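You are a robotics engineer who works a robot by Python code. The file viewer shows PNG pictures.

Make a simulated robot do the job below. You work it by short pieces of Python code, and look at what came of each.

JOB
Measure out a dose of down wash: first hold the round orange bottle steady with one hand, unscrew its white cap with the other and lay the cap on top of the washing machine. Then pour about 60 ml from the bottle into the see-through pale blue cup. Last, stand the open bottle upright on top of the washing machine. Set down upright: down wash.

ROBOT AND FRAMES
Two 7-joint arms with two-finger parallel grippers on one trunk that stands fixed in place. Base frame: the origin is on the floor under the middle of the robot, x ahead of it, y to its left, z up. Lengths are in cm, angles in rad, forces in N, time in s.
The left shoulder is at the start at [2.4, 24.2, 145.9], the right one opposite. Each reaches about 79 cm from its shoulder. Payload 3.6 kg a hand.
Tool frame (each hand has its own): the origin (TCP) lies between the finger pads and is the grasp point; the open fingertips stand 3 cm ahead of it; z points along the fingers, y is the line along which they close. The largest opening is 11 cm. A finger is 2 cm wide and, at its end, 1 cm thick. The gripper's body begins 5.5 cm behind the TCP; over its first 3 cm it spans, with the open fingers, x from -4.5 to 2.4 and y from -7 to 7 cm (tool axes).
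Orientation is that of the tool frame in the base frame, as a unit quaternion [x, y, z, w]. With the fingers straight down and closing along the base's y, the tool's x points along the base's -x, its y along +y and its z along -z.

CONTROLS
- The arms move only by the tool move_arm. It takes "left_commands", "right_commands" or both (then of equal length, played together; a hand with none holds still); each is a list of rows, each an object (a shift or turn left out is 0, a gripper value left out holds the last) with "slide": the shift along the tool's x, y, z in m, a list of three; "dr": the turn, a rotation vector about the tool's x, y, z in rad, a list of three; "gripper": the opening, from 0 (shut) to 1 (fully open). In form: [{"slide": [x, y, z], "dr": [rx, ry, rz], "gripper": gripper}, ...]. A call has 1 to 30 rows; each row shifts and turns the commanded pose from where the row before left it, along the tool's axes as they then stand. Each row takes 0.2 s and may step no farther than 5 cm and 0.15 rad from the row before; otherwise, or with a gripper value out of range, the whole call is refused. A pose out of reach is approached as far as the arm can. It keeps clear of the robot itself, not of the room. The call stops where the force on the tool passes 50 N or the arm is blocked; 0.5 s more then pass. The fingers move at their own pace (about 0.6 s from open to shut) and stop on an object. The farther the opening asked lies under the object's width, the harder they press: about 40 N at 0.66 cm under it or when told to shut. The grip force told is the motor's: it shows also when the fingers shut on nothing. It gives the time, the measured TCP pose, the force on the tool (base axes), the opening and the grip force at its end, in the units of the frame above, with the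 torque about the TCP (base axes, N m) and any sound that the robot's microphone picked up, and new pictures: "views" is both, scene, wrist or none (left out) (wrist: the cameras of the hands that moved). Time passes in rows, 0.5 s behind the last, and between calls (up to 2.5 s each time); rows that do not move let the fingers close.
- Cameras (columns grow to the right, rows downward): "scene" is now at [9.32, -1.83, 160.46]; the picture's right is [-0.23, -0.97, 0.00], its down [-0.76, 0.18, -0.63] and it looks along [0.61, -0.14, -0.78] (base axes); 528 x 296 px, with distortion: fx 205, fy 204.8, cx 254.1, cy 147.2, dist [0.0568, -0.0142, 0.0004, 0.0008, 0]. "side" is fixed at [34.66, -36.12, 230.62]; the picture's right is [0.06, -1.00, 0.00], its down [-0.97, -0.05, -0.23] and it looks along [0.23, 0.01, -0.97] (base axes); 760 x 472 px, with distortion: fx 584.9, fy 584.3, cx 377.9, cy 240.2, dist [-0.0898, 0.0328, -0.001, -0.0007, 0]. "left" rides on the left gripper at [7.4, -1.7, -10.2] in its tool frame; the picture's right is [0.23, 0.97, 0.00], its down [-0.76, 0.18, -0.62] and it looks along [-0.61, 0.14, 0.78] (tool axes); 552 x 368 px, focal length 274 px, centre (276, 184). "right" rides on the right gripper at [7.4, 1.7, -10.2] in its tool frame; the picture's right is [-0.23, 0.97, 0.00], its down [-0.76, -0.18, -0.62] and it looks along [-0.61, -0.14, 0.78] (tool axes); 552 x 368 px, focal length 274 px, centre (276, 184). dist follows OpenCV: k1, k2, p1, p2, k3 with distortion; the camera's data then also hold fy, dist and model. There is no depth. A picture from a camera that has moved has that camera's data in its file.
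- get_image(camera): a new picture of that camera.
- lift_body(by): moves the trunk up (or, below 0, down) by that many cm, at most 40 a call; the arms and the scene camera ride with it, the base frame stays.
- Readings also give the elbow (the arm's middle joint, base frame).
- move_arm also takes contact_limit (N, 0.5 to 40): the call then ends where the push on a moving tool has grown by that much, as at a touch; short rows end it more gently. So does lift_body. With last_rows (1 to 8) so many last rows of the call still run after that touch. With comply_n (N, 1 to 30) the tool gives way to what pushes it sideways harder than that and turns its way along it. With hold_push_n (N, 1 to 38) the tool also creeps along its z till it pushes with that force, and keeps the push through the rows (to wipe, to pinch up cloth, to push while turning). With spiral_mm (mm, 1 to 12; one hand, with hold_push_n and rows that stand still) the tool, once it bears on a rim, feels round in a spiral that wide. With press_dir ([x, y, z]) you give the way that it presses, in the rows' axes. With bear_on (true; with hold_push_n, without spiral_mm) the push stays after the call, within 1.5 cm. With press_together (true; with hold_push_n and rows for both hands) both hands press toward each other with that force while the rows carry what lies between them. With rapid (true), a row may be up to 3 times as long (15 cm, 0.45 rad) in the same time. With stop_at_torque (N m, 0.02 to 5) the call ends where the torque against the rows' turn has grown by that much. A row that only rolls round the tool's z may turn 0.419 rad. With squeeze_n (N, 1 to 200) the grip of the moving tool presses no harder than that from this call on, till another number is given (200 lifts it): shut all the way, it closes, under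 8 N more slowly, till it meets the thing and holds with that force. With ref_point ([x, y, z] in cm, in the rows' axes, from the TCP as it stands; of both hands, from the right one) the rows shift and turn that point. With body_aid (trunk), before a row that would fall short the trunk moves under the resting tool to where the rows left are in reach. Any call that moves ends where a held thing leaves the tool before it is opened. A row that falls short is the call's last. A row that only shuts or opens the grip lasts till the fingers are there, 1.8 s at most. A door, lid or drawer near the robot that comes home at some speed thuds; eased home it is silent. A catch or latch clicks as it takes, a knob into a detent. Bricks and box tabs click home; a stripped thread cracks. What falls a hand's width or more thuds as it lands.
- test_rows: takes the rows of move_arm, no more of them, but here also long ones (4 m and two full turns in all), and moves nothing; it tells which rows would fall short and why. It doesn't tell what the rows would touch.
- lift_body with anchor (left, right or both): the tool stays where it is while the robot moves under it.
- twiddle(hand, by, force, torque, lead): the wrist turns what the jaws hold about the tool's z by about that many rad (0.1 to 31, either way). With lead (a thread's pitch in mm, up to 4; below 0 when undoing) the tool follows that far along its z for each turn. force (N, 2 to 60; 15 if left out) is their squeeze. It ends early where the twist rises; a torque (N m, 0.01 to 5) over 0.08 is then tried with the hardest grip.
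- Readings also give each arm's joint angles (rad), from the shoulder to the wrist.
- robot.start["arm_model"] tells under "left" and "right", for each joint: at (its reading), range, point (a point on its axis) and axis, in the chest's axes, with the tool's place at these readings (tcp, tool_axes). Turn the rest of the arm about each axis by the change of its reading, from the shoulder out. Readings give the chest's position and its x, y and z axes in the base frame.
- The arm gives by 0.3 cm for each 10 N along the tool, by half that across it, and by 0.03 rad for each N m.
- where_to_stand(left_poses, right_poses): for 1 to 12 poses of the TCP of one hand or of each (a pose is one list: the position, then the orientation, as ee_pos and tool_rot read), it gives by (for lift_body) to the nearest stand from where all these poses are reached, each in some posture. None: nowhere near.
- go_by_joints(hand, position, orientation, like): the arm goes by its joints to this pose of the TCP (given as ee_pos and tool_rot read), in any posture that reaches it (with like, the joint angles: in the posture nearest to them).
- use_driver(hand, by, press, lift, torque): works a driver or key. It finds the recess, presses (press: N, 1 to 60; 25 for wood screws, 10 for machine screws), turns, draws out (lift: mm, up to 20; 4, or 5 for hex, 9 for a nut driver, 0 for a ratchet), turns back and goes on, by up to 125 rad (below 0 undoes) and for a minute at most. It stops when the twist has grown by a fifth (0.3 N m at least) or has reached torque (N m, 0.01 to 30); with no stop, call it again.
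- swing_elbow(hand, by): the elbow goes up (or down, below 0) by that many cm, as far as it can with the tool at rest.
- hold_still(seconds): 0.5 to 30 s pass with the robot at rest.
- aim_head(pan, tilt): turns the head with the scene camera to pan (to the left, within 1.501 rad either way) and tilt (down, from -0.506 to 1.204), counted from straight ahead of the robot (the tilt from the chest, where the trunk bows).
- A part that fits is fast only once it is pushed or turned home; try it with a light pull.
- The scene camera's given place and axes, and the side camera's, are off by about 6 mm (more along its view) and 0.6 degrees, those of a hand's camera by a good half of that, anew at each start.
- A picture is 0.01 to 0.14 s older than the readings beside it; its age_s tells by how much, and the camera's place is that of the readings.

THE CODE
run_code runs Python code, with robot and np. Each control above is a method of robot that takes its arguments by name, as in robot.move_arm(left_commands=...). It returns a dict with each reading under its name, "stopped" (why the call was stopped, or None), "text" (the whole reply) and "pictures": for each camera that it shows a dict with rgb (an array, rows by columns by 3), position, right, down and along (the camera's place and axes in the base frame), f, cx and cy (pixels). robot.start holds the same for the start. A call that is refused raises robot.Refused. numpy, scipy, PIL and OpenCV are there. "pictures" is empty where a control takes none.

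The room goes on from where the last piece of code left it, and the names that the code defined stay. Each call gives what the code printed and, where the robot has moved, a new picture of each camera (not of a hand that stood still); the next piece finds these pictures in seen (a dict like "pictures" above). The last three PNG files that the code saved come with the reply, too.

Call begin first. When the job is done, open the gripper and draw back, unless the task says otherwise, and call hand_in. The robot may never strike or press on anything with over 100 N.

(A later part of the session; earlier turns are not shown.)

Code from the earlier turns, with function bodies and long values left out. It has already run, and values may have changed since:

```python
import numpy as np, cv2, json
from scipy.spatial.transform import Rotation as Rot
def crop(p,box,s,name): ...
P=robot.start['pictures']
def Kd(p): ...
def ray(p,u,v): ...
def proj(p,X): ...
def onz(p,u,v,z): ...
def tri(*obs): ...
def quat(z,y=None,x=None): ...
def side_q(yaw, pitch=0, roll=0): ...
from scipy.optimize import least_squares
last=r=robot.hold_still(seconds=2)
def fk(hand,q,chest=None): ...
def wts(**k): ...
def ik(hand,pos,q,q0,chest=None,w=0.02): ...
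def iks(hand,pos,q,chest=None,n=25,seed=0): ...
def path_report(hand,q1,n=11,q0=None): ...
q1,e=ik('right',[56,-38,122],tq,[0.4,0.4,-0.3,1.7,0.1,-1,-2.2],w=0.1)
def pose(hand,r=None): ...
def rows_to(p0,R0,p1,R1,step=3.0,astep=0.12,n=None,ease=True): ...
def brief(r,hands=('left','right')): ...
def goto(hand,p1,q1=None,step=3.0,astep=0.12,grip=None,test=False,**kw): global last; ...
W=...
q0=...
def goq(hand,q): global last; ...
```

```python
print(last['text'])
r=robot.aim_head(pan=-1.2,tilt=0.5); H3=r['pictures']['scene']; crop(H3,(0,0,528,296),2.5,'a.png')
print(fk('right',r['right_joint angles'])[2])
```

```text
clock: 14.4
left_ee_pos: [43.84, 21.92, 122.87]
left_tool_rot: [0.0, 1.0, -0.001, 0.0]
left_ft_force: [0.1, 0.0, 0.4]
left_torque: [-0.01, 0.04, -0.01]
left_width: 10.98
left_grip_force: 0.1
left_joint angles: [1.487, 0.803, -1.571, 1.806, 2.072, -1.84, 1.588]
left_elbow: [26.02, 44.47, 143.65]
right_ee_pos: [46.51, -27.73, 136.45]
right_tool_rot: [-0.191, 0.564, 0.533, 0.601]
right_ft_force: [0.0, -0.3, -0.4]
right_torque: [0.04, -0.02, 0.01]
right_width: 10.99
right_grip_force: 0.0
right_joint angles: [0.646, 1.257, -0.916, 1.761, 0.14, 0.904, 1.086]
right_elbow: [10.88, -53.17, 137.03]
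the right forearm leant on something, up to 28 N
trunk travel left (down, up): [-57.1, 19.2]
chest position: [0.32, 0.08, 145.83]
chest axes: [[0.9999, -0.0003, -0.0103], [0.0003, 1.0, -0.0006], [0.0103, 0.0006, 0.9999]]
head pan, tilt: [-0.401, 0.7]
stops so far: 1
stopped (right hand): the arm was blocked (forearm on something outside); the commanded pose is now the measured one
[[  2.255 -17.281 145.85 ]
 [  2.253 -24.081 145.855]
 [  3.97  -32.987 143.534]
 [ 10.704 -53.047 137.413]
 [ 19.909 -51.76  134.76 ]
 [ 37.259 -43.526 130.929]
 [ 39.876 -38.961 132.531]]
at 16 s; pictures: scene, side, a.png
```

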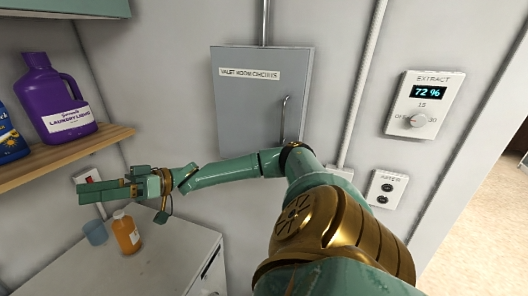

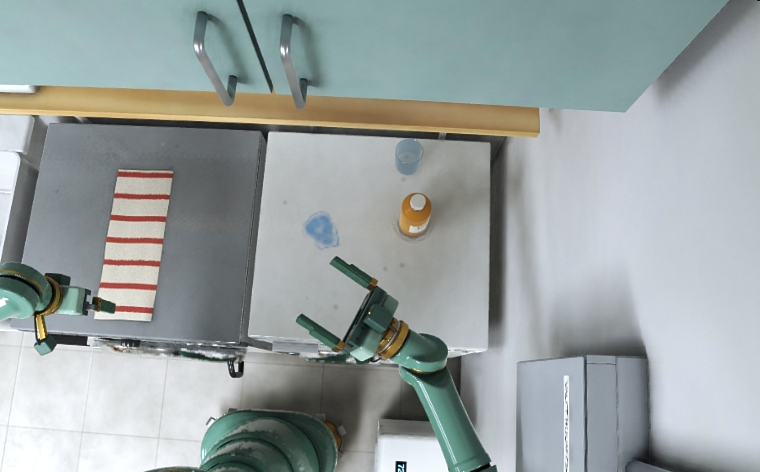

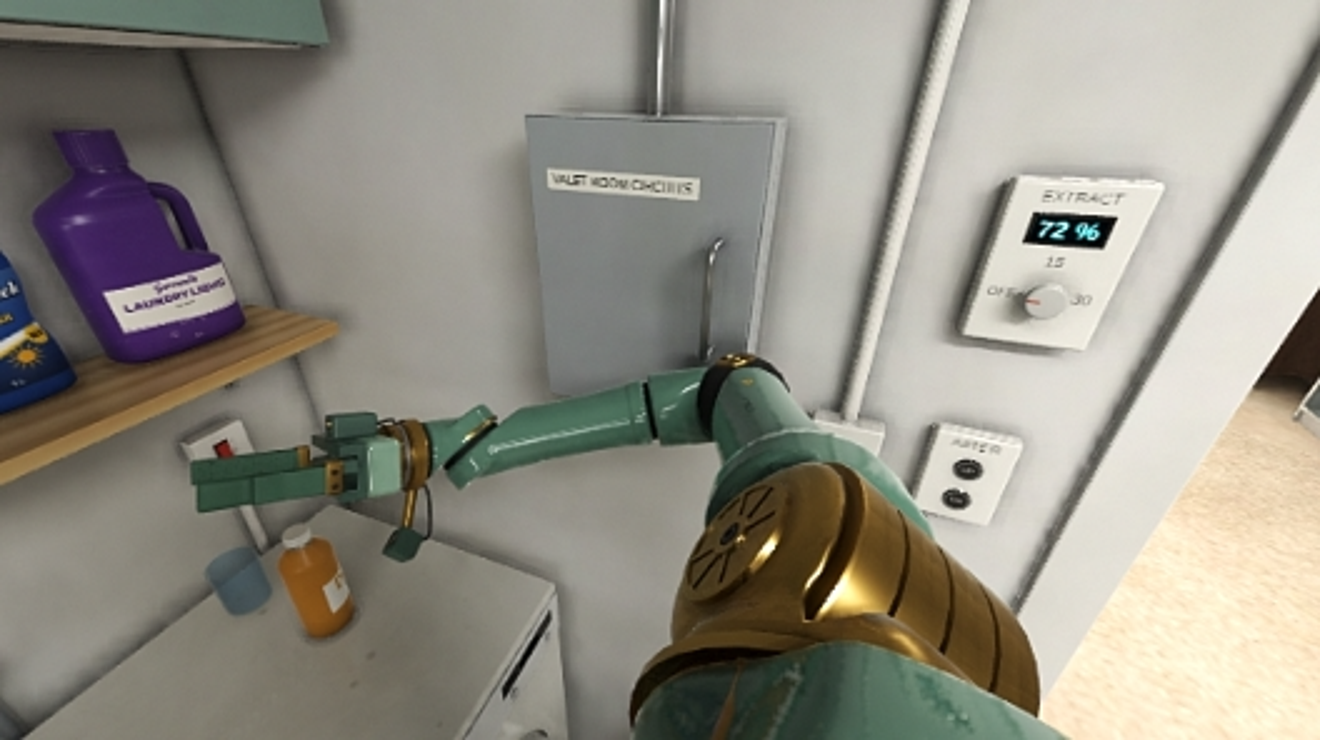

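```python
last=robot.swing_elbow(hand='right',by=-15); print(last['text'])
```

```text
clock: 17.8
left_ee_pos: [44.02, 21.78, 122.78]
left_tool_rot: [0.0, 1.0, -0.001, 0.0]
left_ft_force: [-0.2, 0.7, 0.2]
left_torque: [0.02, 0.02, 0.03]
left_width: 10.98
left_grip_force: 0.1
left_joint angles: [1.487, 0.801, -1.571, 1.806, 2.073, -1.841, 1.588]
left_elbow: [26.02, 44.47, 143.65]
right_ee_pos: [46.62, -27.75, 136.58]
right_tool_rot: [-0.189, 0.563, 0.534, 0.602]
right_ft_force: [0.0, 0.0, 0.8]
right_torque: [0.0, 0.01, 0.01]
right_width: 10.99
right_grip_force: 0.1
right_joint angles: [0.197, 0.693, 0.045, 1.765, -1.028, 1.056, 1.918]
right_elbow: [9.89, -44.23, 122.87]
the right forearm leant on something, up to 8 N
trunk travel left (down, up): [-57.1, 19.2]
chest position: [0.45, -0.09, 145.74]
chest axes: [[0.9999, -0.0001, -0.0113], [0.0001, 1.0, 0.0001], [0.0113, -0.0001, 0.9999]]
head pan, tilt: [-1.199, 0.499]
stops so far: 1
at 18 s; pictures: scene, side
```

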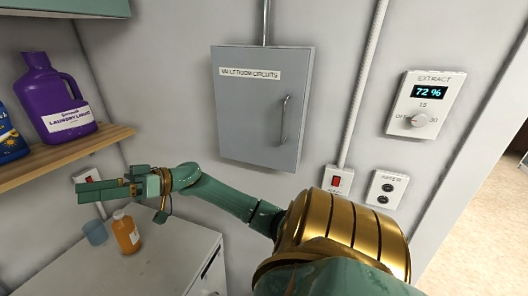

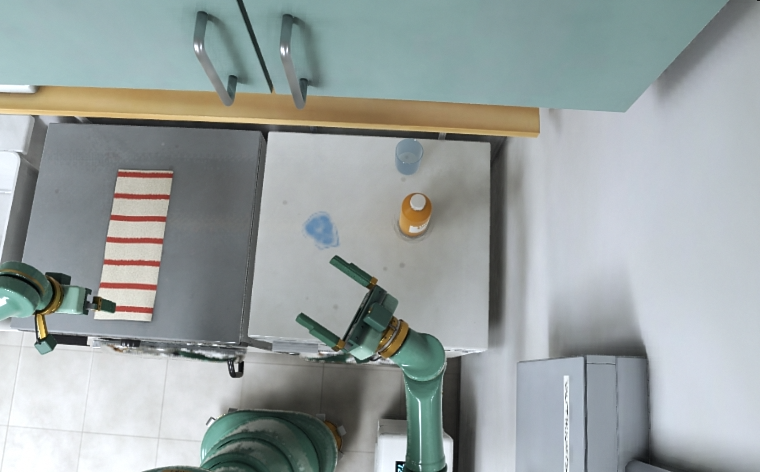

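```python
p,R,_=fk('right',last['right_joint angles']); print(p,Rot.from_matrix(R).as_quat())
print('dehum',tri((P['side'],436,422),(P['scene'],369,260)))
last=robot.lift_body(by=-20); brief(last); print(last['chest axes'])
r=robot.aim_head(pan=-0.45,tilt=0.6)
```

```text
[ 46.41  -27.779 136.582] [-0.19   0.562  0.534  0.602]
dehum (array([ 19.548, -54.524,  56.619]), [2.98, 2.98])
t 20.8 stopped None chest [3.25, -0.06, 125.9]
  left [43.83, 21.8, 102.84] [0.0, 1.0, -0.001, 0.0] F [-0.4, -0.3, -0.3] None T [0.01, 0.0, 0.0] w 10.98 0.1 
     q [1.637, 0.853, -1.665, 1.934, 2.065, -1.773, 1.634] elb [27.74, 45.8, 124.76]
  right [46.45, -27.82, 116.64] [-0.19, 0.562, 0.535, 0.602] F [0.1, 0.2, 0.5] None T [0.01, -0.04, -0.02] w 10.99 0.0 
     q [0.166, 1.014, -0.136, 1.869, -0.449, 0.852, 1.583] elb [9.19, -50.37, 109.03]
[[0.9959, 0.0, -0.0902], [0.0, 1.0, 0.0], [0.0902, 0.0, 0.9959]]
at 22 s; pictures: scene, right, left, side
```

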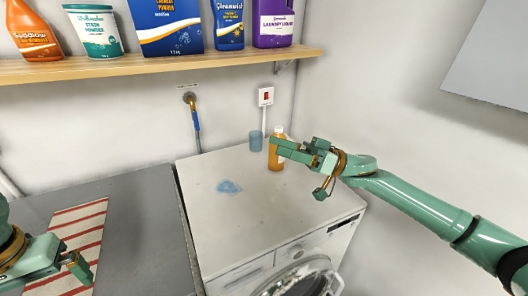

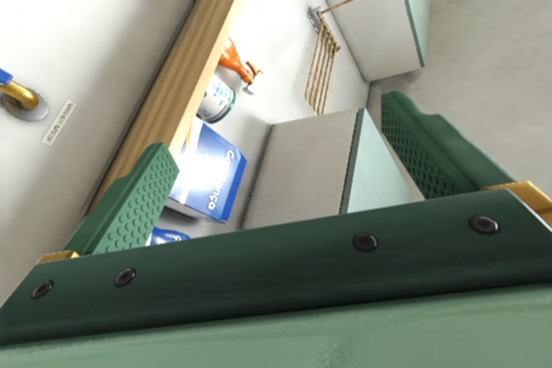

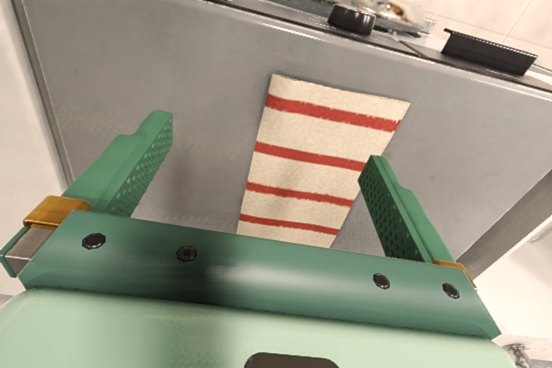

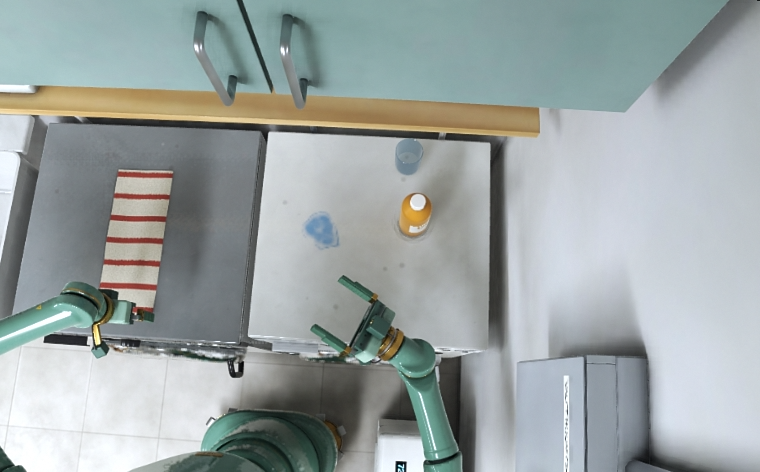

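```python
q0=np.array(last['right_joint angles'])
tq=side_q(-0.1,0.35)
qb,e=ik('right',[56,-36,108],tq,[0.3,0.8,-0.2,1.8,0.1,-0.7,-1.8],w=0.1);print(qb,e)
qa=q0.copy(); qa[5]=-0.55; qa[6]=0.0
path_report('right',qa,5); print(); path_report('right',qb,5,qa)
def rows_q(hand,qa,qb,n):
    rows=[];pp,Rp,_=fk(hand,qa)
    for s in np.linspace(0,1,n+1)[1:]:
        p,R,_=fk(hand,qa+(qb-qa)*s)
        rows.append({'slide':[float(v) for v in Rp.T@(p-pp)/100],'dr':[float(v) for v in Rot.from_matrix(Rp.T@R).as_rotvec()]}); pp,Rp=p,R
    return rows
rows=rows_q('right',q0,qa,24); print(max(np.linalg.norm(r['dr']) for r in rows))
print(robot.test_rows(right_commands=rows)['text'])
```

```text
[ 0.405  0.92  -0.363  2.044  0.458 -1.111 -1.954] 0.0005433287311613276
0.0 tcp [ 46. -28. 117.] wrist [ 37. -44. 111.] elbow [  9. -50. 109.] z [0.47 0.83 0.3 ] x [-0.2   0.43 -0.88]
0.25 tcp [ 51. -31. 115.] wrist [ 37. -44. 111.] elbow [  9. -50. 109.] z [0.71 0.67 0.2 ] x [ 0.21  0.06 -0.97]
0.5 tcp [ 54. -35. 114.] wrist [ 37. -44. 111.] elbow [  9. -50. 109.] z [0.89 0.44 0.13] x [ 0.35 -0.48 -0.8 ]
0.75 tcp [ 56. -41. 113.] wrist [ 37. -44. 111.] elbow [  9. -50. 109.] z [0.98 0.15 0.11] x [ 0.18 -0.9  -0.4 ]
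1.0 tcp [ 56. -46. 113.] wrist [ 37. -44. 111.] elbow [  9. -50. 109.] z [ 0.98 -0.15  0.12] x [-0.17 -0.98  0.12]

0.0 tcp [ 56. -46. 113.] wrist [ 37. -44. 111.] elbow [  9. -50. 109.] z [ 0.98 -0.15  0.12] x [-0.17 -0.98  0.12]
0.25 tcp [ 56. -45. 113.] wrist [ 38. -41. 112.] elbow [ 10. -50. 109.] z [ 0.98 -0.19  0.05] x [-0.19 -0.88  0.43]
0.5 tcp [ 57. -43. 111.] wrist [ 38. -39. 113.] elbow [ 12. -49. 108.] z [ 0.98 -0.2  -0.07] x [-0.09 -0.69  0.72]
0.75 tcp [ 57. -40. 110.] wrist [ 38. -37. 114.] elbow [ 13. -49. 108.] z [ 0.97 -0.16 -0.2 ] x [ 0.12 -0.41  0.9 ]
1.0 tcp [ 56. -36. 108.] wrist [ 38. -34. 115.] elbow [ 14. -48. 108.] z [ 0.93 -0.09 -0.34] x [ 0.34 -0.03  0.94]
0.10778001022599207
every row is in reach
at 22 s; pictures: scene, side
```

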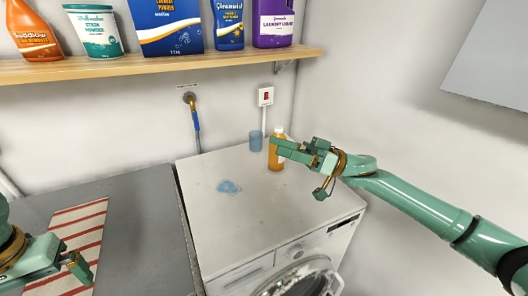

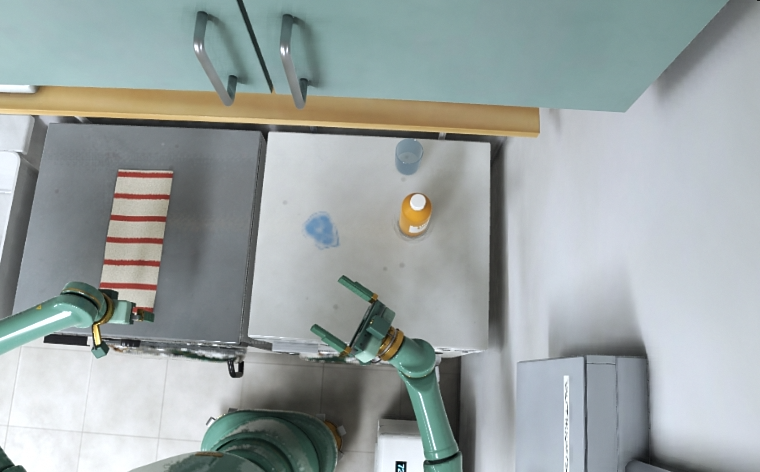

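```python
goto('right',[50,-18,114])
for i in range(4):
    q0=np.array(last['right_joint angles']); qa=q0.copy(); qa[5]-=0.4; qa[6]-=0.35
    last=robot.move_arm(right_commands=rows_q('right',q0,qa,7)); brief(last,('right',))
    if last['stopped'] or last['right_elbow'][2]>118 or last['right_joint angles'][5]<-0.4: break
```

```text
t 24.1 stopped None chest [3.24, 0.1, 125.89]
  right [49.98, -18.01, 113.79] [-0.19, 0.562, 0.535, 0.601] F [0.0, 0.2, -0.4] None T [0.01, -0.01, 0.01] w 10.99 0.0 
     q [0.415, 0.81, -0.45, 1.845, -0.546, 0.628, 1.628] elb [14.89, -45.76, 105.2]
t 26.0 stopped None chest [3.25, 0.1, 125.89]
  right [55.29, -21.36, 112.18] [-0.239, 0.587, 0.244, 0.734] F [0.2, -0.2, 0.7] None T [0.03, 0.01, -0.01] w 10.99 0.1 
     q [0.405, 0.789, -0.424, 1.848, -0.712, 0.234, 1.428] elb [14.71, -45.68, 104.92]
t 27.8 stopped None chest [3.23, 0.11, 125.89]
  right [58.58, -27.13, 111.85] [-0.276, 0.569, -0.074, 0.771] F [0.6, 0.8, -0.6] None T [0.03, -0.01, -0.01] w 10.99 0.0 
     q [0.412, 0.801, -0.443, 1.843, -0.853, -0.176, 1.232] elb [14.88, -45.46, 105.14]
t 29.8 stopped None chest [3.3, 0.1, 125.75]
  right [59.36, -33.52, 113.65] [-0.296, 0.521, -0.383, 0.703] F [0.2, 0.5, 1.5] None T [0.0, 0.01, -0.05] w 10.99 0.1 
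     q [0.466, 0.869, -0.538, 1.845, -0.834, -0.644, 0.972] elb [15.04, -46.95, 106.61]
at 30 s; pictures: scene, right, side
```

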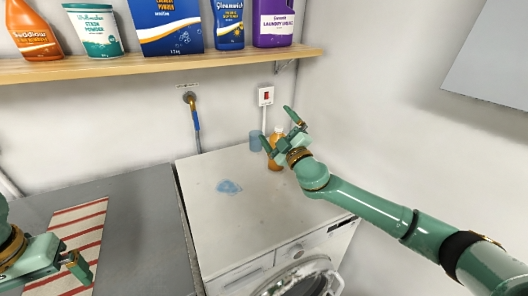

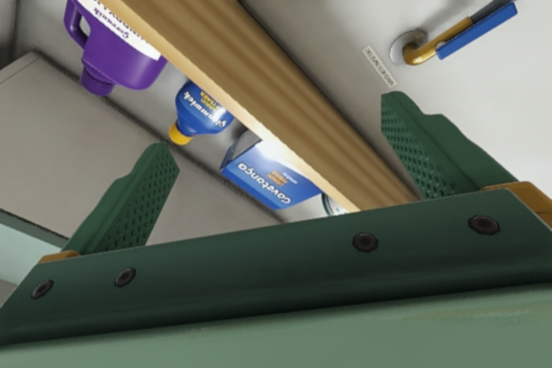

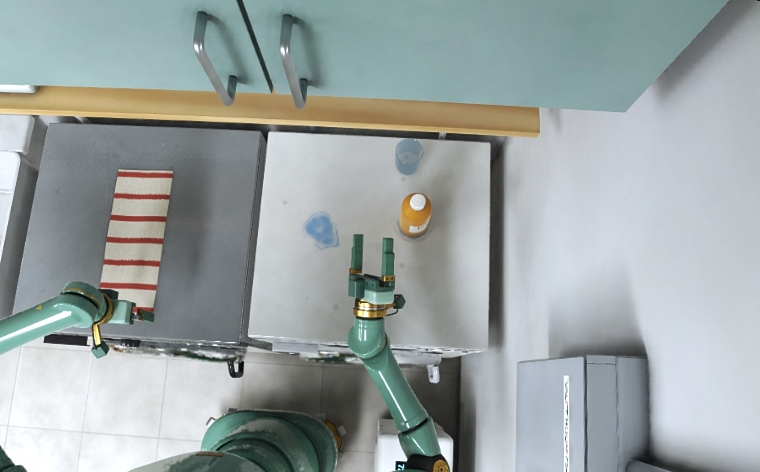

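```python
def goj_rows(hand,qb,astep=0.11,step=3.5,chunk=12,guard=None,**kw):
    global last
    q0=np.array(last[hand+'_joint angles']); n=4
    while True:
        rows=rows_q(hand,q0,qb,n)
        if max(np.linalg.norm(r['dr']) for r in rows)<=astep and max(np.linalg.norm(r['slide']) for r in rows)*100<=step: break
        n+=1
    for i in range(0,n,chunk):
        last=robot.move_arm(**{hand+'_commands':rows[i:i+chunk]},**kw); brief(last,(hand,))
        if last['stopped'] or 'out of reach' in last['text'] or (guard and guard(last)): print(last['text'][-600:]);break
qb,e=ik('right',[58,-36,104],side_q(-0.25,0.2),[0.4,0.8,-0.4,1.9,0.2,-0.9,-1.8],w=0.1);print(qb,e)
goj_rows('right',qb,guard=lambda r:r['right_elbow'][2]>118)
```

```text
[ 0.363  0.728 -0.401  1.899 -0.025 -1.033 -1.782] 0.00018545983557924969
t 33.1 stopped None chest [3.28, 0.01, 125.83]
  right [59.09, -35.79, 109.41] [0.562, -0.385, 0.672, -0.291] F [-0.3, -1.0, -0.3] None T [0.0, 0.02, 0.01] w 10.99 0.2 
     q [0.675, 0.998, -0.89, 1.878, -0.354, -1.072, -0.15] elb [17.06, -49.32, 111.32]
t 35.4 stopped None chest [3.27, 0.01, 125.83]
  right [58.11, -36.09, 103.98] [0.768, -0.098, 0.628, 0.079] F [0.5, 0.1, -0.6] None T [0.0, 0.0, -0.01] w 10.99 0.0 
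     q [0.873, 1.054, -1.176, 1.901, 0.021, -1.223, -1.15] elb [18.62, -49.73, 113.92]
at 35 s; pictures: scene, right, side
```

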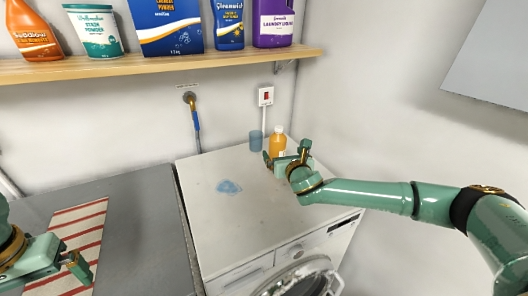

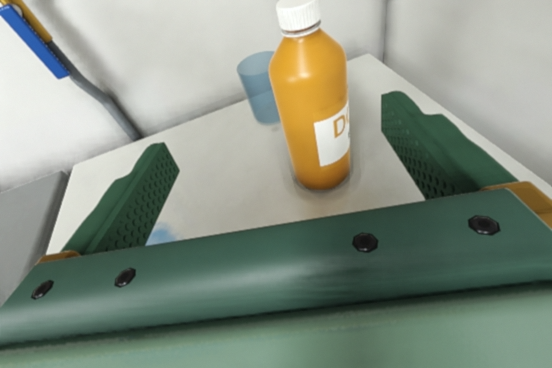

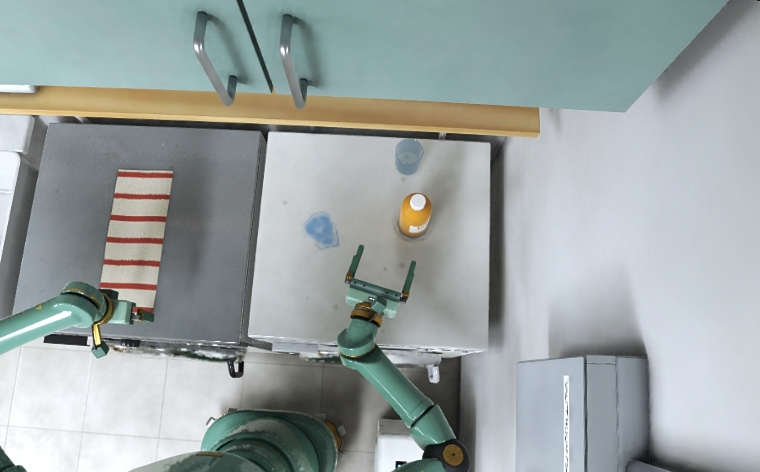

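```python
V=[seen['right']]
last=robot.lift_body(by=-18,anchor='both'); brief(last); print(last['text'][-500:])
```

```text
t 38.8 stopped None chest [9.4, 0.06, 108.17]
  left [44.02, 21.83, 102.85] [0.0, 1.0, -0.001, 0.0] F [-0.1, -0.2, 0.0] None T [0.0, -0.02, 0.03] w 10.98 0.0 
     q [2.285, 0.909, -1.62, 2.068, 2.69, -2.114, 1.904] elb [30.38, 47.25, 116.87]
  right [58.13, -36.09, 103.97] [0.767, -0.098, 0.629, 0.078] F [-0.2, -0.2, -0.1] None T [0.02, -0.02, 0.0] w 10.99 0.0 
     q [1.272, 1.279, -0.942, 2.313, 0.653, -1.518, -1.365] elb [21.62, -53.37, 103.23]
[58.13, -36.09, 103.97]
right_tool_rot: [0.767, -0.098, 0.629, 0.078]
right_ft_force: [-0.2, -0.2, -0.1]
right_torque: [0.02, -0.02, 0.0]
right_width: 10.99
right_grip_force: 0.0
right_joint angles: [1.272, 1.279, -0.942, 2.313, 0.653, -1.518, -1.365]
right_elbow: [21.62, -53.37, 103.23]
trunk travel left (down, up): [-19.1, 57.2]
chest position: [9.4, 0.06, 108.17]
chest axes: [[0.9659, 0.0, -0.2587], [0.0, 1.0, 0.0001], [0.2587, -0.0001, 0.9659]]
head pan, tilt: [-0.449, 0.599]
stops so far: 1
at 39 s; pictures: scene, side
```

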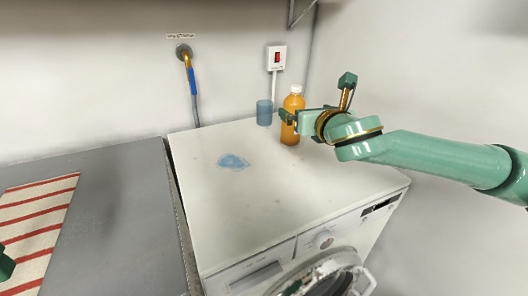

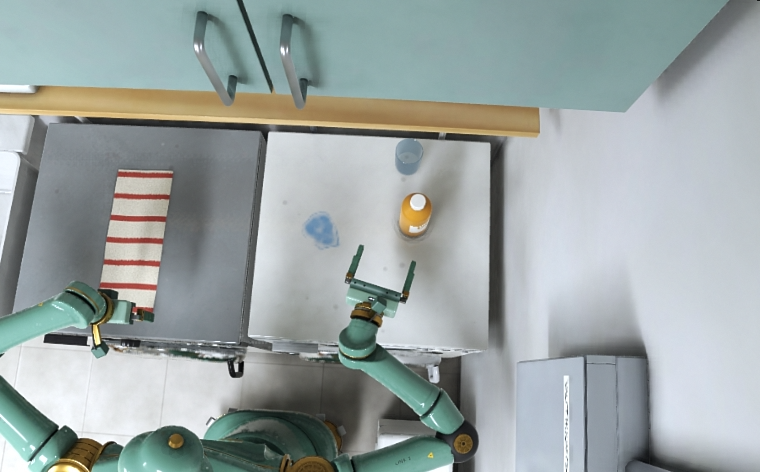

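```python
H4=seen['scene']
r=goto('right',[66,-25,99],side_q(-0.75,0.0),views='wrist'); V.append(r['pictures']['right'])
crop(V[-1],(0,0,552,260),2.5,'a.png')
r=goto('right',[76,-28,97],side_q(-0.65,0.0),views='wrist'); V.append(r['pictures']['right'])
crop(V[-1],(0,0,552,260),2.5,'b.png')
```

```text
t 40.9 stopped None chest [9.39, 0.08, 108.17]
  right [65.75, -25.08, 98.91] [0.657, -0.259, 0.659, 0.26] F [0.0, 0.4, -1.2] None T [-0.01, 0.01, -0.01] w 10.99 0.2 
     q [1.243, 0.452, -1.063, 1.731, 0.258, -2.286, -1.021] elb [36.33, -35.39, 92.57]
t 42.7 stopped None chest [9.46, -0.03, 107.78]
  right [76.13, -27.91, 97.16] [0.672, -0.226, 0.668, 0.228] F [0.5, 0.1, 0.7] None T [0.01, 0.03, 0.01] w 10.99 0.0 
     q [1.463, 0.449, -1.278, 1.3, 0.19, -1.745, -1.066] elb [38.71, -35.19, 97.21]
at 43 s; pictures: scene, right, side, a.png, b.png
```

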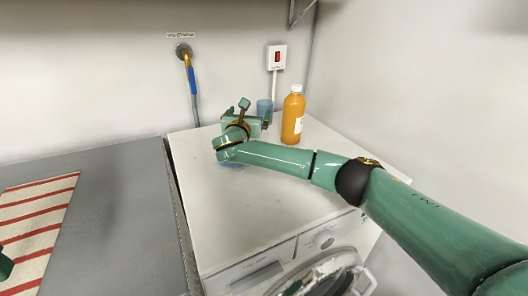

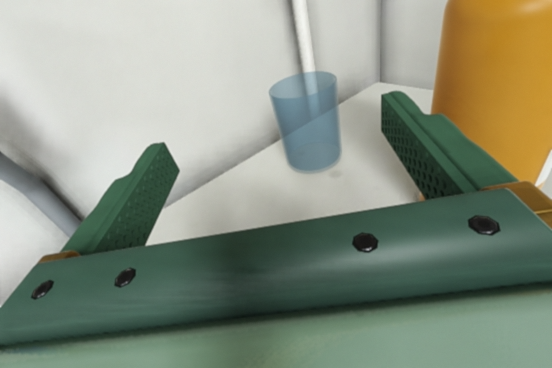

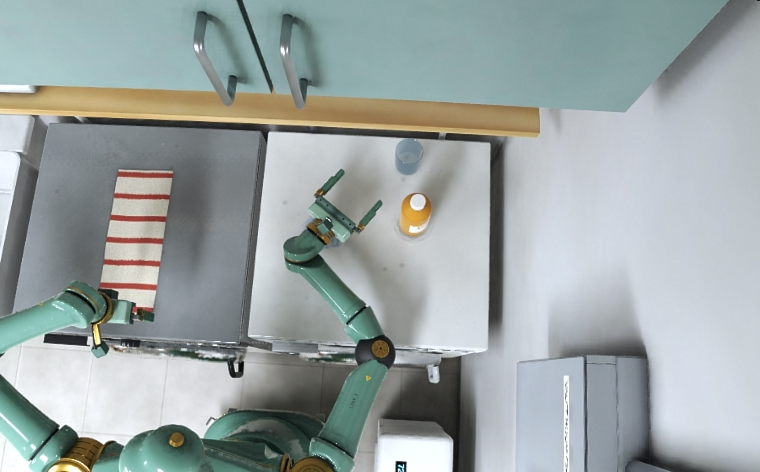

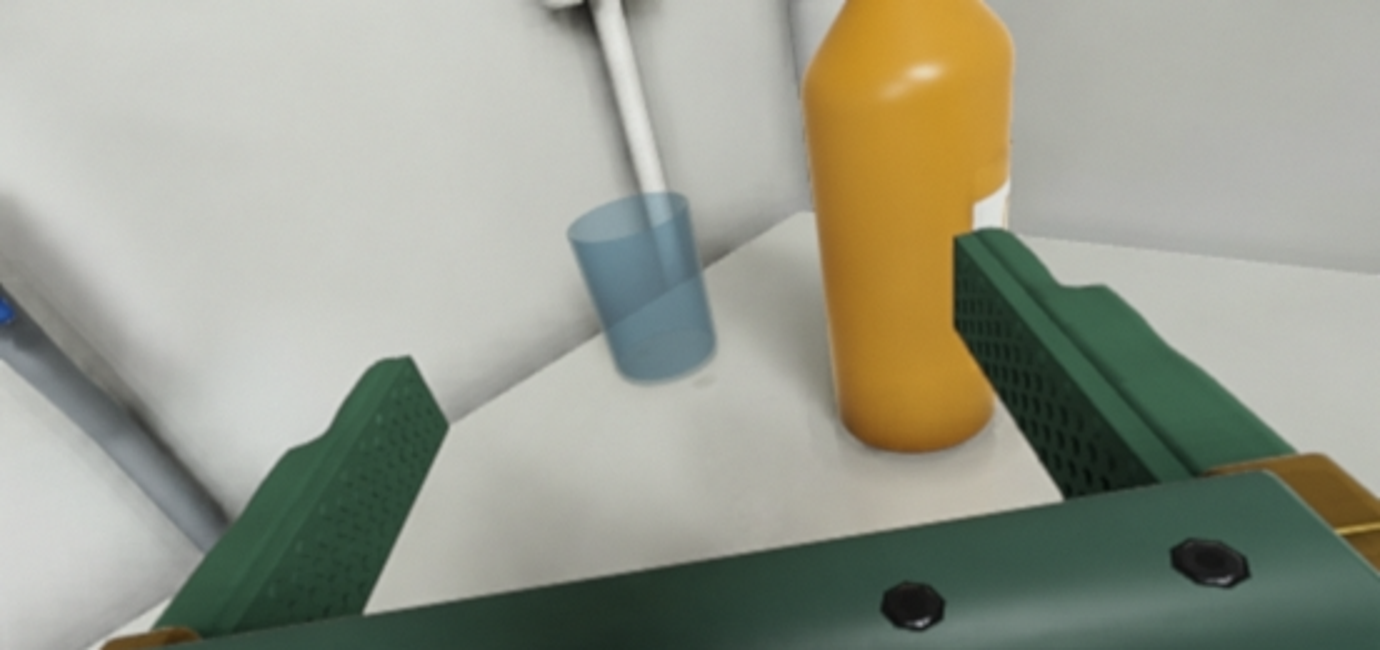

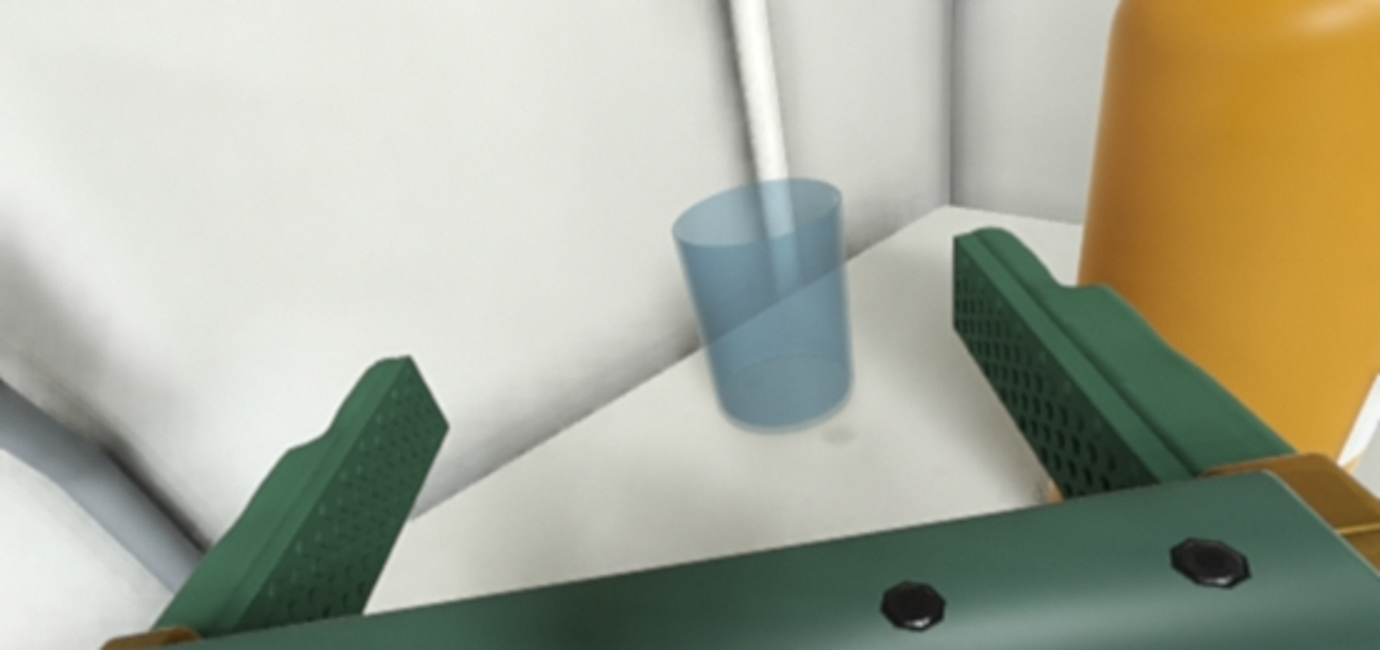

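```python
r=goto('right',[84,-31,95],side_q(-0.75,0.0),views='wrist'); V.append(r['pictures']['right'])
crop(V[-1],(180,20,420,220),5,'a.png')
r=goto('right',[64,-27,101],side_q(-0.55,0.0))
r=goto('right',[60,-41,103],side_q(-0.2,0.05),views='wrist'); V.append(r['pictures']['right'])
crop(V[-1],(150,0,400,240),4,'b.png')
```

```text
t 44.4 stopped None chest [9.46, -0.05, 107.78]
  right [83.78, -31.09, 94.98] [0.658, -0.257, 0.66, 0.257] F [-0.3, 0.6, 1.0] None T [0.02, 0.0, -0.01] w 10.99 0.1 
     q [1.602, 0.063, -1.424, 0.346, 0.023, -1.216, -1.028] elb [41.63, -23.36, 100.61]
t 46.9 stopped None chest [9.46, -0.02, 107.79]
  right [64.31, -26.95, 100.86] [0.679, -0.194, 0.681, 0.194] F [0.2, -0.6, -0.7] None T [-0.03, -0.02, -0.02] w 10.99 0.1 
     q [1.306, 0.681, -1.136, 1.972, 0.347, -2.121, -1.066] elb [34.29, -41.77, 95.25]
t 49.1 stopped None chest [9.45, -0.0, 107.65]
  right [59.94, -40.85, 103.01] [0.722, -0.074, 0.685, 0.066] F [0.4, 0.4, -0.1] None T [0.01, 0.0, 0.01] w 10.99 0.1 
     q [1.375, 1.428, -1.187, 2.189, 0.258, -1.11, -1.276] elb [18.25, -54.75, 105.03]
at 49 s; pictures: scene, right, side, a.png, b.png
```

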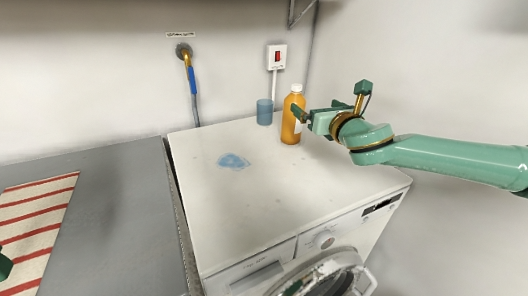

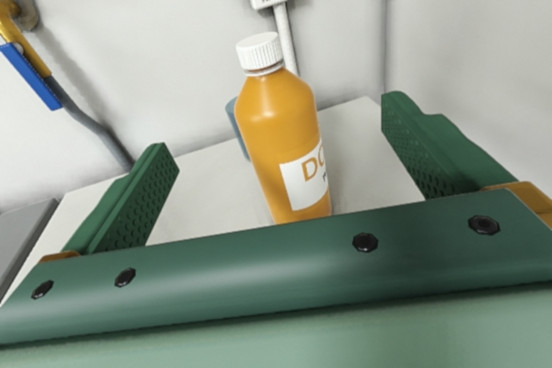

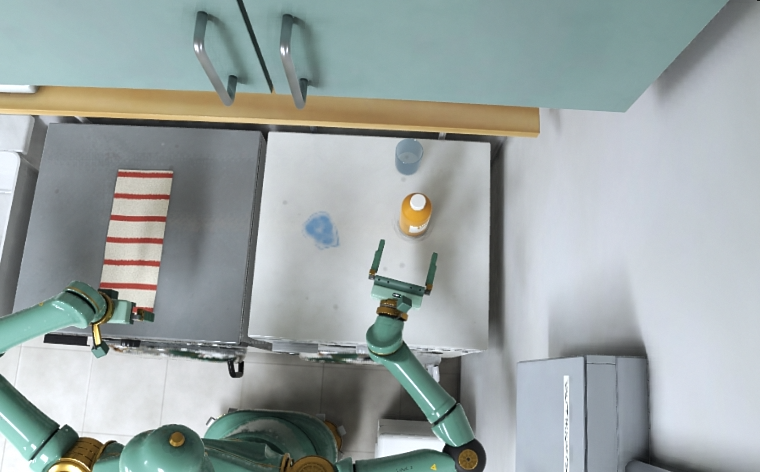

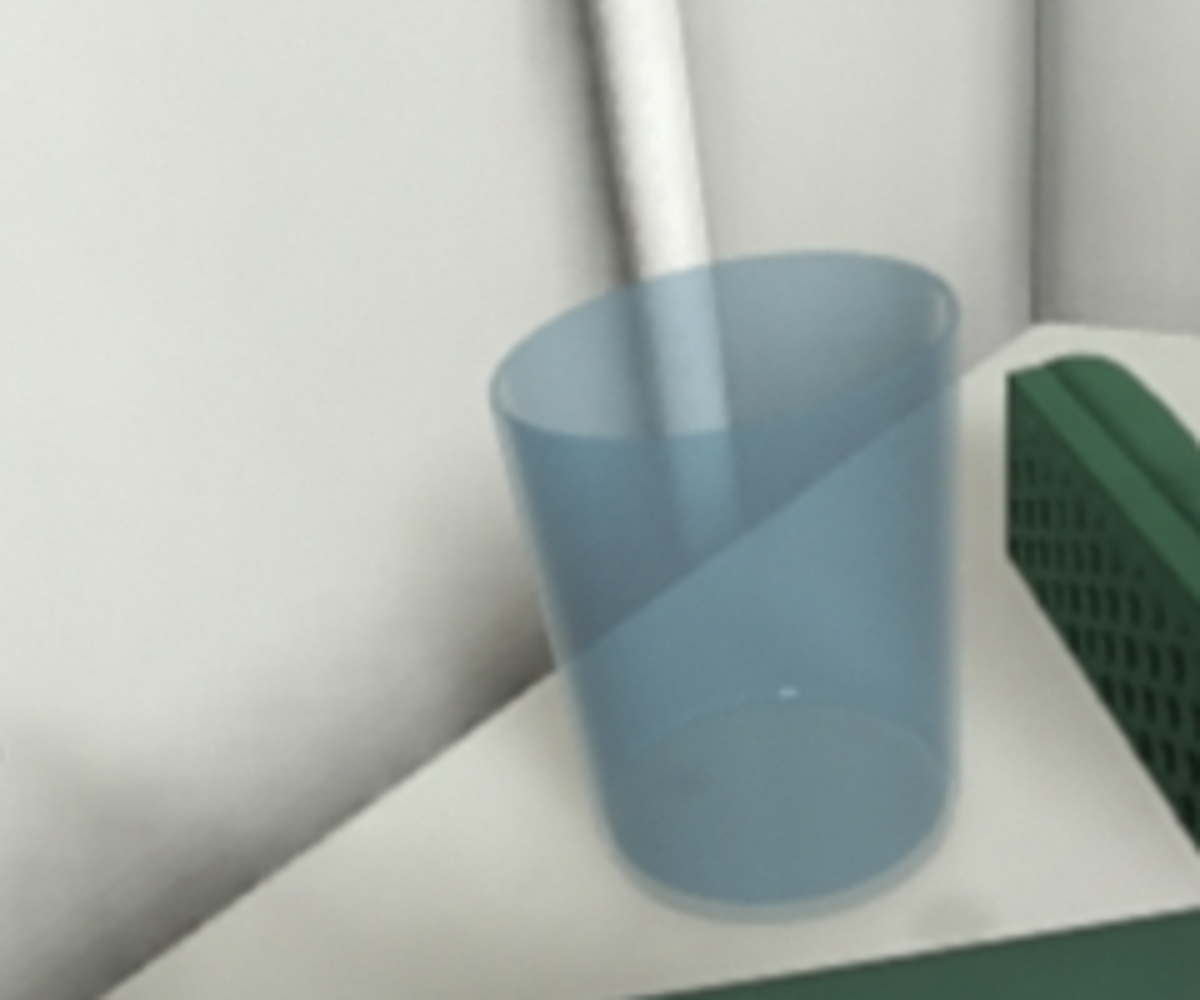

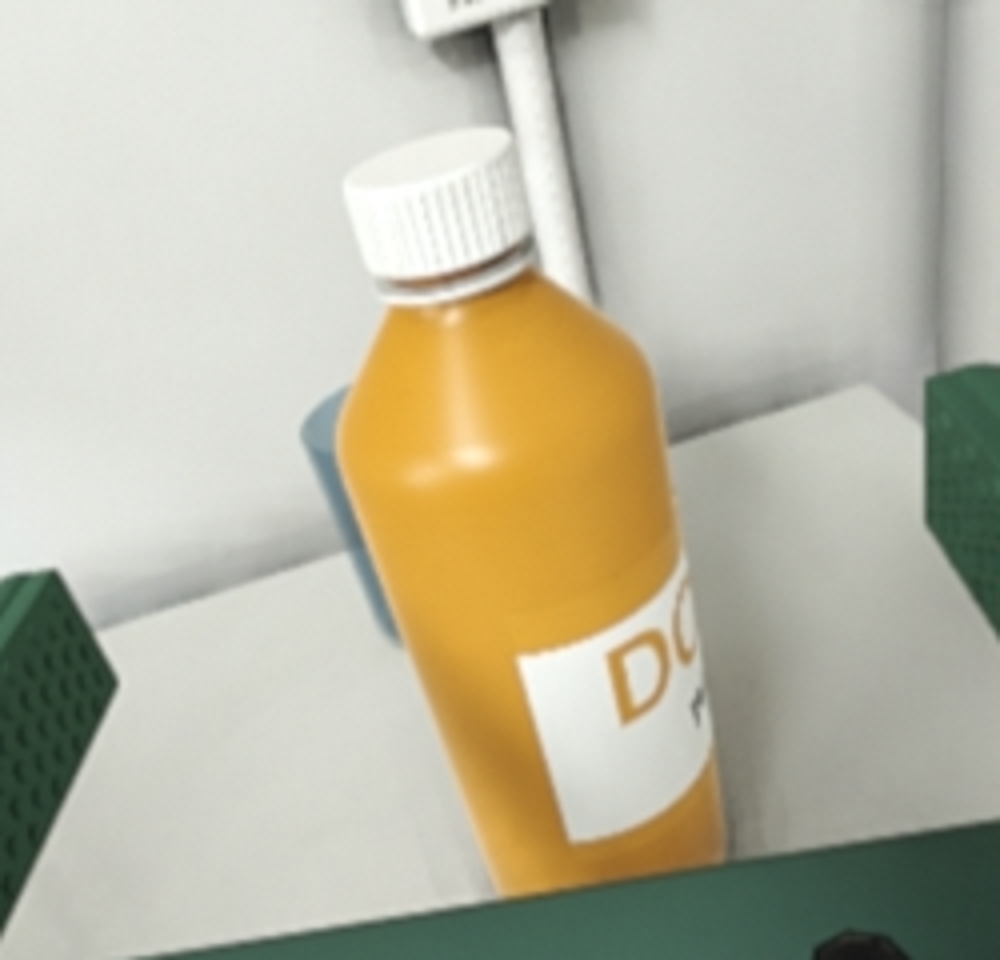

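```python
def px(pts,x0,y0,s): return [(x0+(u+.5)/s-.5,y0+(v+.5)/s-.5) for u,v in pts]
def circ_res(p,pts,c,rad,z):
    th=np.linspace(0,2*np.pi,721); C=proj(p,np.c_[c[0]+rad*np.cos(th),c[1]+rad*np.sin(th),np.full(721,z)])
    out=[]
    poly=C.astype(np.float32).reshape(-1,1,2)
    for u,v in pts: out.append(cv2.pointPolygonTest(poly,(float(u),float(v)),True))
    return out
def sil_res(p,pts,c,rad):
    out=[]
    for u,v in pts:
        o,r=ray(p,u,v); n=np.array([-r[1],r[0]]);n/=np.linalg.norm(n)
        d=abs((np.array(c)-o[:2])@n); out.append((d-rad)*p['f']/np.linalg.norm(np.array(c)-o[:2]))
    return out
rim=[(V[3],px([(490,395),(520,341),(600,297),(700,264),(820,250),(920,268),(960,312),(560,433),(650,438),(730,430)],180,20,5)),
     (V[2],px([(672,232),(700,203),(750,184),(795,177),(830,184),(843,200),(720,246),(770,241)],0,0,2.5)),
     (V[1],px([(567,234),(590,211),(630,196),(670,192),(689,201),(600,241),(640,234)],0,0,2.5))]
bot=[(V[3],px([(625,875),(680,908),(760,922),(850,905),(930,855)],180,20,5)),
     (V[2],px([(730,420),(770,434),(815,426),(847,402)],0,0,2.5)),
     (V[1],px([(622,375),(650,385),(690,376),(714,357)],0,0,2.5))]
def f(x):
    o=[]
    for p,pt in rim:o+=circ_res(p,pt,x[:2],x[2],x[3])
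    for p,pt in bot:o+=circ_res(p,pt,x[:2],x[4],x[5])
    return np.array(o)
s=least_squares(f,[89.7,-41.3,3.3,93,3.2,83.5],diff_step=1e-4);print('cup',s.x,np.abs(s.fun).max(),s.fun.std());CUP=s.x
sil=[(V[4],px([(342,470),(400,635),(490,880),(665,440),(700,700)],150,0,4)),
     (V[1],px([(806,120),(820,260),(836,390),(1013,70),(1010,170)],0,0,2.5)),
     (V[2],px([(1108,60),(1080,260)],0,0,2.5))]
def f(x):
    o=[]
    for p,pt in sil:o+=sil_res(p,pt,x[:2],x[2])
    return np.array(o)
s=least_squares(f,[73.4,-43.4,3.7]);print('bottle',s.x,s.fun);BOT=s.x
capt=px([(345,183),(380,153),(430,134),(480,127),(510,137),(400,186),(450,175)],150,0,4)
s=least_squares(lambda x:np.r_[circ_res(V[4],capt,x[:2],x[2],x[3]),10*(x[:2]-BOT[:2])],[73.4,-43.4,1.8,104],diff_step=1e-4);print('cap',s.x,s.fun);CAP=s.x
capb=px([(375,276),(420,279),(470,268),(520,243)],150,0,4)
s=least_squares(lambda x:circ_res(V[4],capb,CAP[:2],CAP[2],x[0]),[102.],diff_step=1e-4);print('capbottom',s.x,s.fun)
bb=px([(850,432),(915,453),(975,436)],0,0,2.5)
s=least_squares(lambda x:circ_res(V[1],bb,BOT[:2],BOT[2]-.1,x[0]),[84.],diff_step=1e-4);print('bottle bottom',s.x,s.fun)
```

```text
cup [ 88.901 -40.556   6.922  92.581   3.216  85.932] 21.695332557499814 7.842646493333517
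bottle [ 73.13  -42.977   3.587] [-0.725  0.238  0.9    1.317 -0.25   0.154  1.116  0.913 -0.993 -0.271 -1.193 -0.788]
cap [ 73.13  -42.978  65.249  91.209] [-0.308  4.195  5.118  3.344 -1.064 -5.164 -6.126 -0.001 -0.007]
capbottom [83.45] [ 2.845 -1.251 -2.158  0.568]
bottle bottom [85.809] [-0.297 -0.049  0.259]
at 49 s; pictures: none, as the robot has not moved
```

```python
def circ_res(p,pts,c,rad,z):
    out=[]
    for u,v in pts:
        g=lambda u,v:np.linalg.norm(onz(p,u,v,z)[:2]-np.array(c))-rad
        g0=g(u,v); out.append(g0/np.hypot(g(u+.1,v)-g0,g(u,v+.1)-g0)*.1)
    return out
def f(x):
    o=[]
    for p,pt in rim:o+=circ_res(p,pt,x[:2],x[2],x[3])
    for p,pt in bot:o+=circ_res(p,pt,x[:2],x[4],x[5])
    return np.array(o)
print(tri((V[3],180+727/5,20+345/5),(V[1],628/2.5,216/2.5),(V[0],262,62),(P['side'],290+597/5,110+204/5)))
s=least_squares(f,[89.7,-41.3,3.3,95,3.2,85.5]);print('cup',s.x,np.abs(s.fun).max(),s.fun.std());CUP=s.x
s=least_squares(lambda x:np.r_[circ_res(V[4],capt,x[:2],x[2],x[3]),10*(x[:2]-BOT[:2])],[73.1,-43,1.8,105.5]);print('cap',s.x,s.fun);CAP=s.x
s=least_squares(lambda x:circ_res(V[4],capb,CAP[:2],CAP[2],x[0]),[103.]);print('capbottom',s.x,s.fun)
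print(tri((V[4],367,96),(V[1],803/2.5,211/2.5),(V[0],367,53),(V[3],180+1042/5,20+322/5)))
for v in V: print(v['position'],v['along'],v['age_s'])
```

```text
(array([ 89.555, -41.094,  94.421]), [0.13, 0.15, 0.25, 0.16])
cup [ 89.457 -40.859   3.48   94.583   3.237  85.43 ] 1.446013819282857 0.6547003290639241
cap [ 73.124 -43.038   1.644 105.72 ] [-0.286  0.07   0.353 -0.098  0.186 -0.227  0.437 -0.055 -0.61 ]
capbottom [103.262] [ 4.674 -1.516 -3.115  2.262]
(array([ 96.668, -62.727,  85.331]), [0.21, 0.1, 0.29, 0.03])
[ 49.25 -35.66 113.32] [ 0.662 -0.025 -0.749] 0.032
[ 57.36 -19.44 106.36] [ 0.669 -0.432 -0.605] 0.026
[ 67.11 -23.28 104.52] [ 0.704 -0.362 -0.612] 0.014
[ 75.26 -25.41 102.35] [ 0.675 -0.425 -0.603] 0.022
[ 50.   -40.95 110.9 ] [ 0.762 -0.005 -0.647] 0.026
at 49 s; pictures: none, as the robot has not moved
```

```python
GQ=Rot.from_quat(side_q(-0.3,0.1)); gz=GQ.as_matrix()[:,2]; G=np.array([73.12,-43.0,95.3])
goto('right',G-gz*9,GQ)
r=robot.hold_still(seconds=30); brief(r); F0=np.array(r['right_mean force'])
r=robot.hold_still(seconds=30); brief(r); F0b=np.array(r['right_mean force']); last=r
```

```text
t 50.7 stopped None chest [9.47, -0.0, 107.65]
  right [64.59, -40.47, 96.03] [0.733, -0.11, 0.664, 0.102] F [0.0, -0.5, 0.1] None T [-0.02, 0.03, -0.02] w 10.99 0.1 
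     q [1.288, 1.203, -1.22, 1.977, 0.168, -1.234, -1.201] elb [23.61, -52.17, 100.9]
t 80.7 stopped None chest [9.46, -0.0, 107.65]
  left [44.03, 21.83, 102.81] [0.0, 1.0, -0.001, 0.0] F [0.5, 0.4, 0.1] [0.03, 0.06, 0.04] T [0.03, -0.02, -0.03] w 10.98 0.0 
     q [2.299, 0.909, -1.62, 2.066, 2.702, -2.121, 1.908] elb [30.52, 47.04, 116.8]
  right [64.57, -40.47, 96.07] [0.733, -0.11, 0.664, 0.102] F [0.4, -0.7, 0.1] [-0.01, 0.06, 0.06] T [0.02, -0.02, -0.01] w 10.99 0.1 
     q [1.288, 1.203, -1.22, 1.979, 0.169, -1.234, -1.201] elb [23.61, -52.17, 100.9]
t 110.7 stopped None chest [9.46, -0.0, 107.65]
  left [44.03, 21.83, 102.82] [0.0, 1.0, -0.001, 0.0] F [0.4, -0.1, 0.3] [0.01, 0.01, 0.06] T [-0.02, -0.01, -0.02] w 10.98 0.0 
     q [2.299, 0.909, -1.62, 2.066, 2.702, -2.121, 1.908] elb [30.52, 47.04, 116.8]
  right [64.57, -40.47, 96.07] [0.733, -0.11, 0.664, 0.102] F [0.1, 0.8, -0.6] [-0.01, 0.02, -0.02] T [0.03, -0.02, 0.0] w 10.99 0.1 
     q [1.288, 1.203, -1.22, 1.979, 0.169, -1.234, -1.201] elb [23.61, -52.17, 100.9]
at 111 s; pictures: scene, right, side
```

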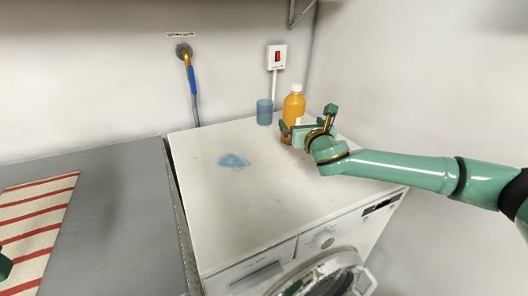

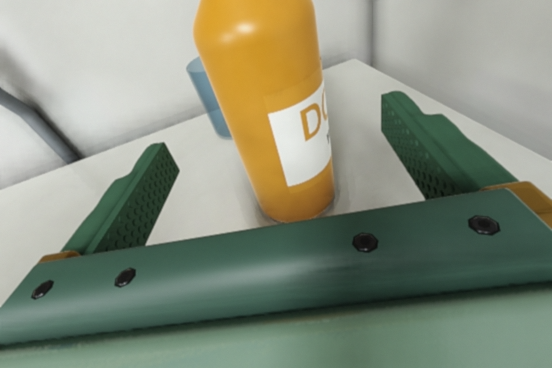

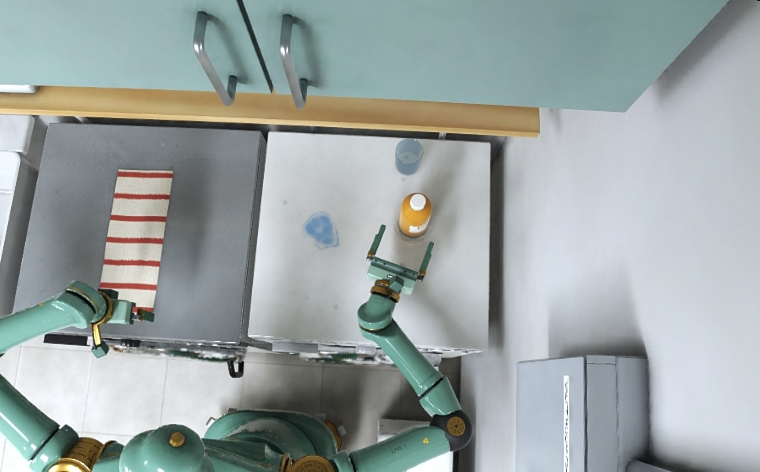

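```python
goto('right',G,GQ,step=1.5,contact_limit=5)
last=robot.move_arm(right_commands=[{'gripper':0.72}]*2); brief(last,('right',))
last=robot.move_arm(right_commands=[{'gripper':0.0}]+[{}]*5,squeeze_n=12); brief(last,('right',))
```

```text
t 114.7 stopped None chest [9.68, 0.05, 107.74]
  right [73.2, -42.94, 95.34] [0.733, -0.11, 0.664, 0.102] F [-0.2, 0.1, 0.2] None T [0.01, -0.01, -0.01] w 10.99 0.0 
     q [1.407, 1.014, -1.276, 1.564, 0.094, -0.962, -1.306] elb [28.88, -49.36, 100.07]
t 115.4 stopped None chest [9.68, 0.05, 107.74]
  right [73.19, -43.12, 95.36] [0.732, -0.11, 0.664, 0.102] F [-0.9, 0.2, 0.0] [-0.2, -0.11, 0.07] T [-0.01, -0.05, -0.02] w 7.88 0.1 
     q [1.407, 1.018, -1.276, 1.567, 0.096, -0.962, -1.306] elb [28.75, -49.34, 100.01]
t 117.4 stopped None chest [9.69, 0.05, 107.74]
  right [73.26, -42.9, 95.23] [0.733, -0.113, 0.663, 0.1] F [0.1, 0.4, 0.4] [-0.09, 0.08, -0.04] T [0.01, -0.02, 0.03] w 7.05 11.8 
     q [1.405, 1.016, -1.274, 1.564, 0.098, -0.958, -1.302] elb [28.88, -49.4, 100.0]
at 117 s; pictures: scene, right, side
```

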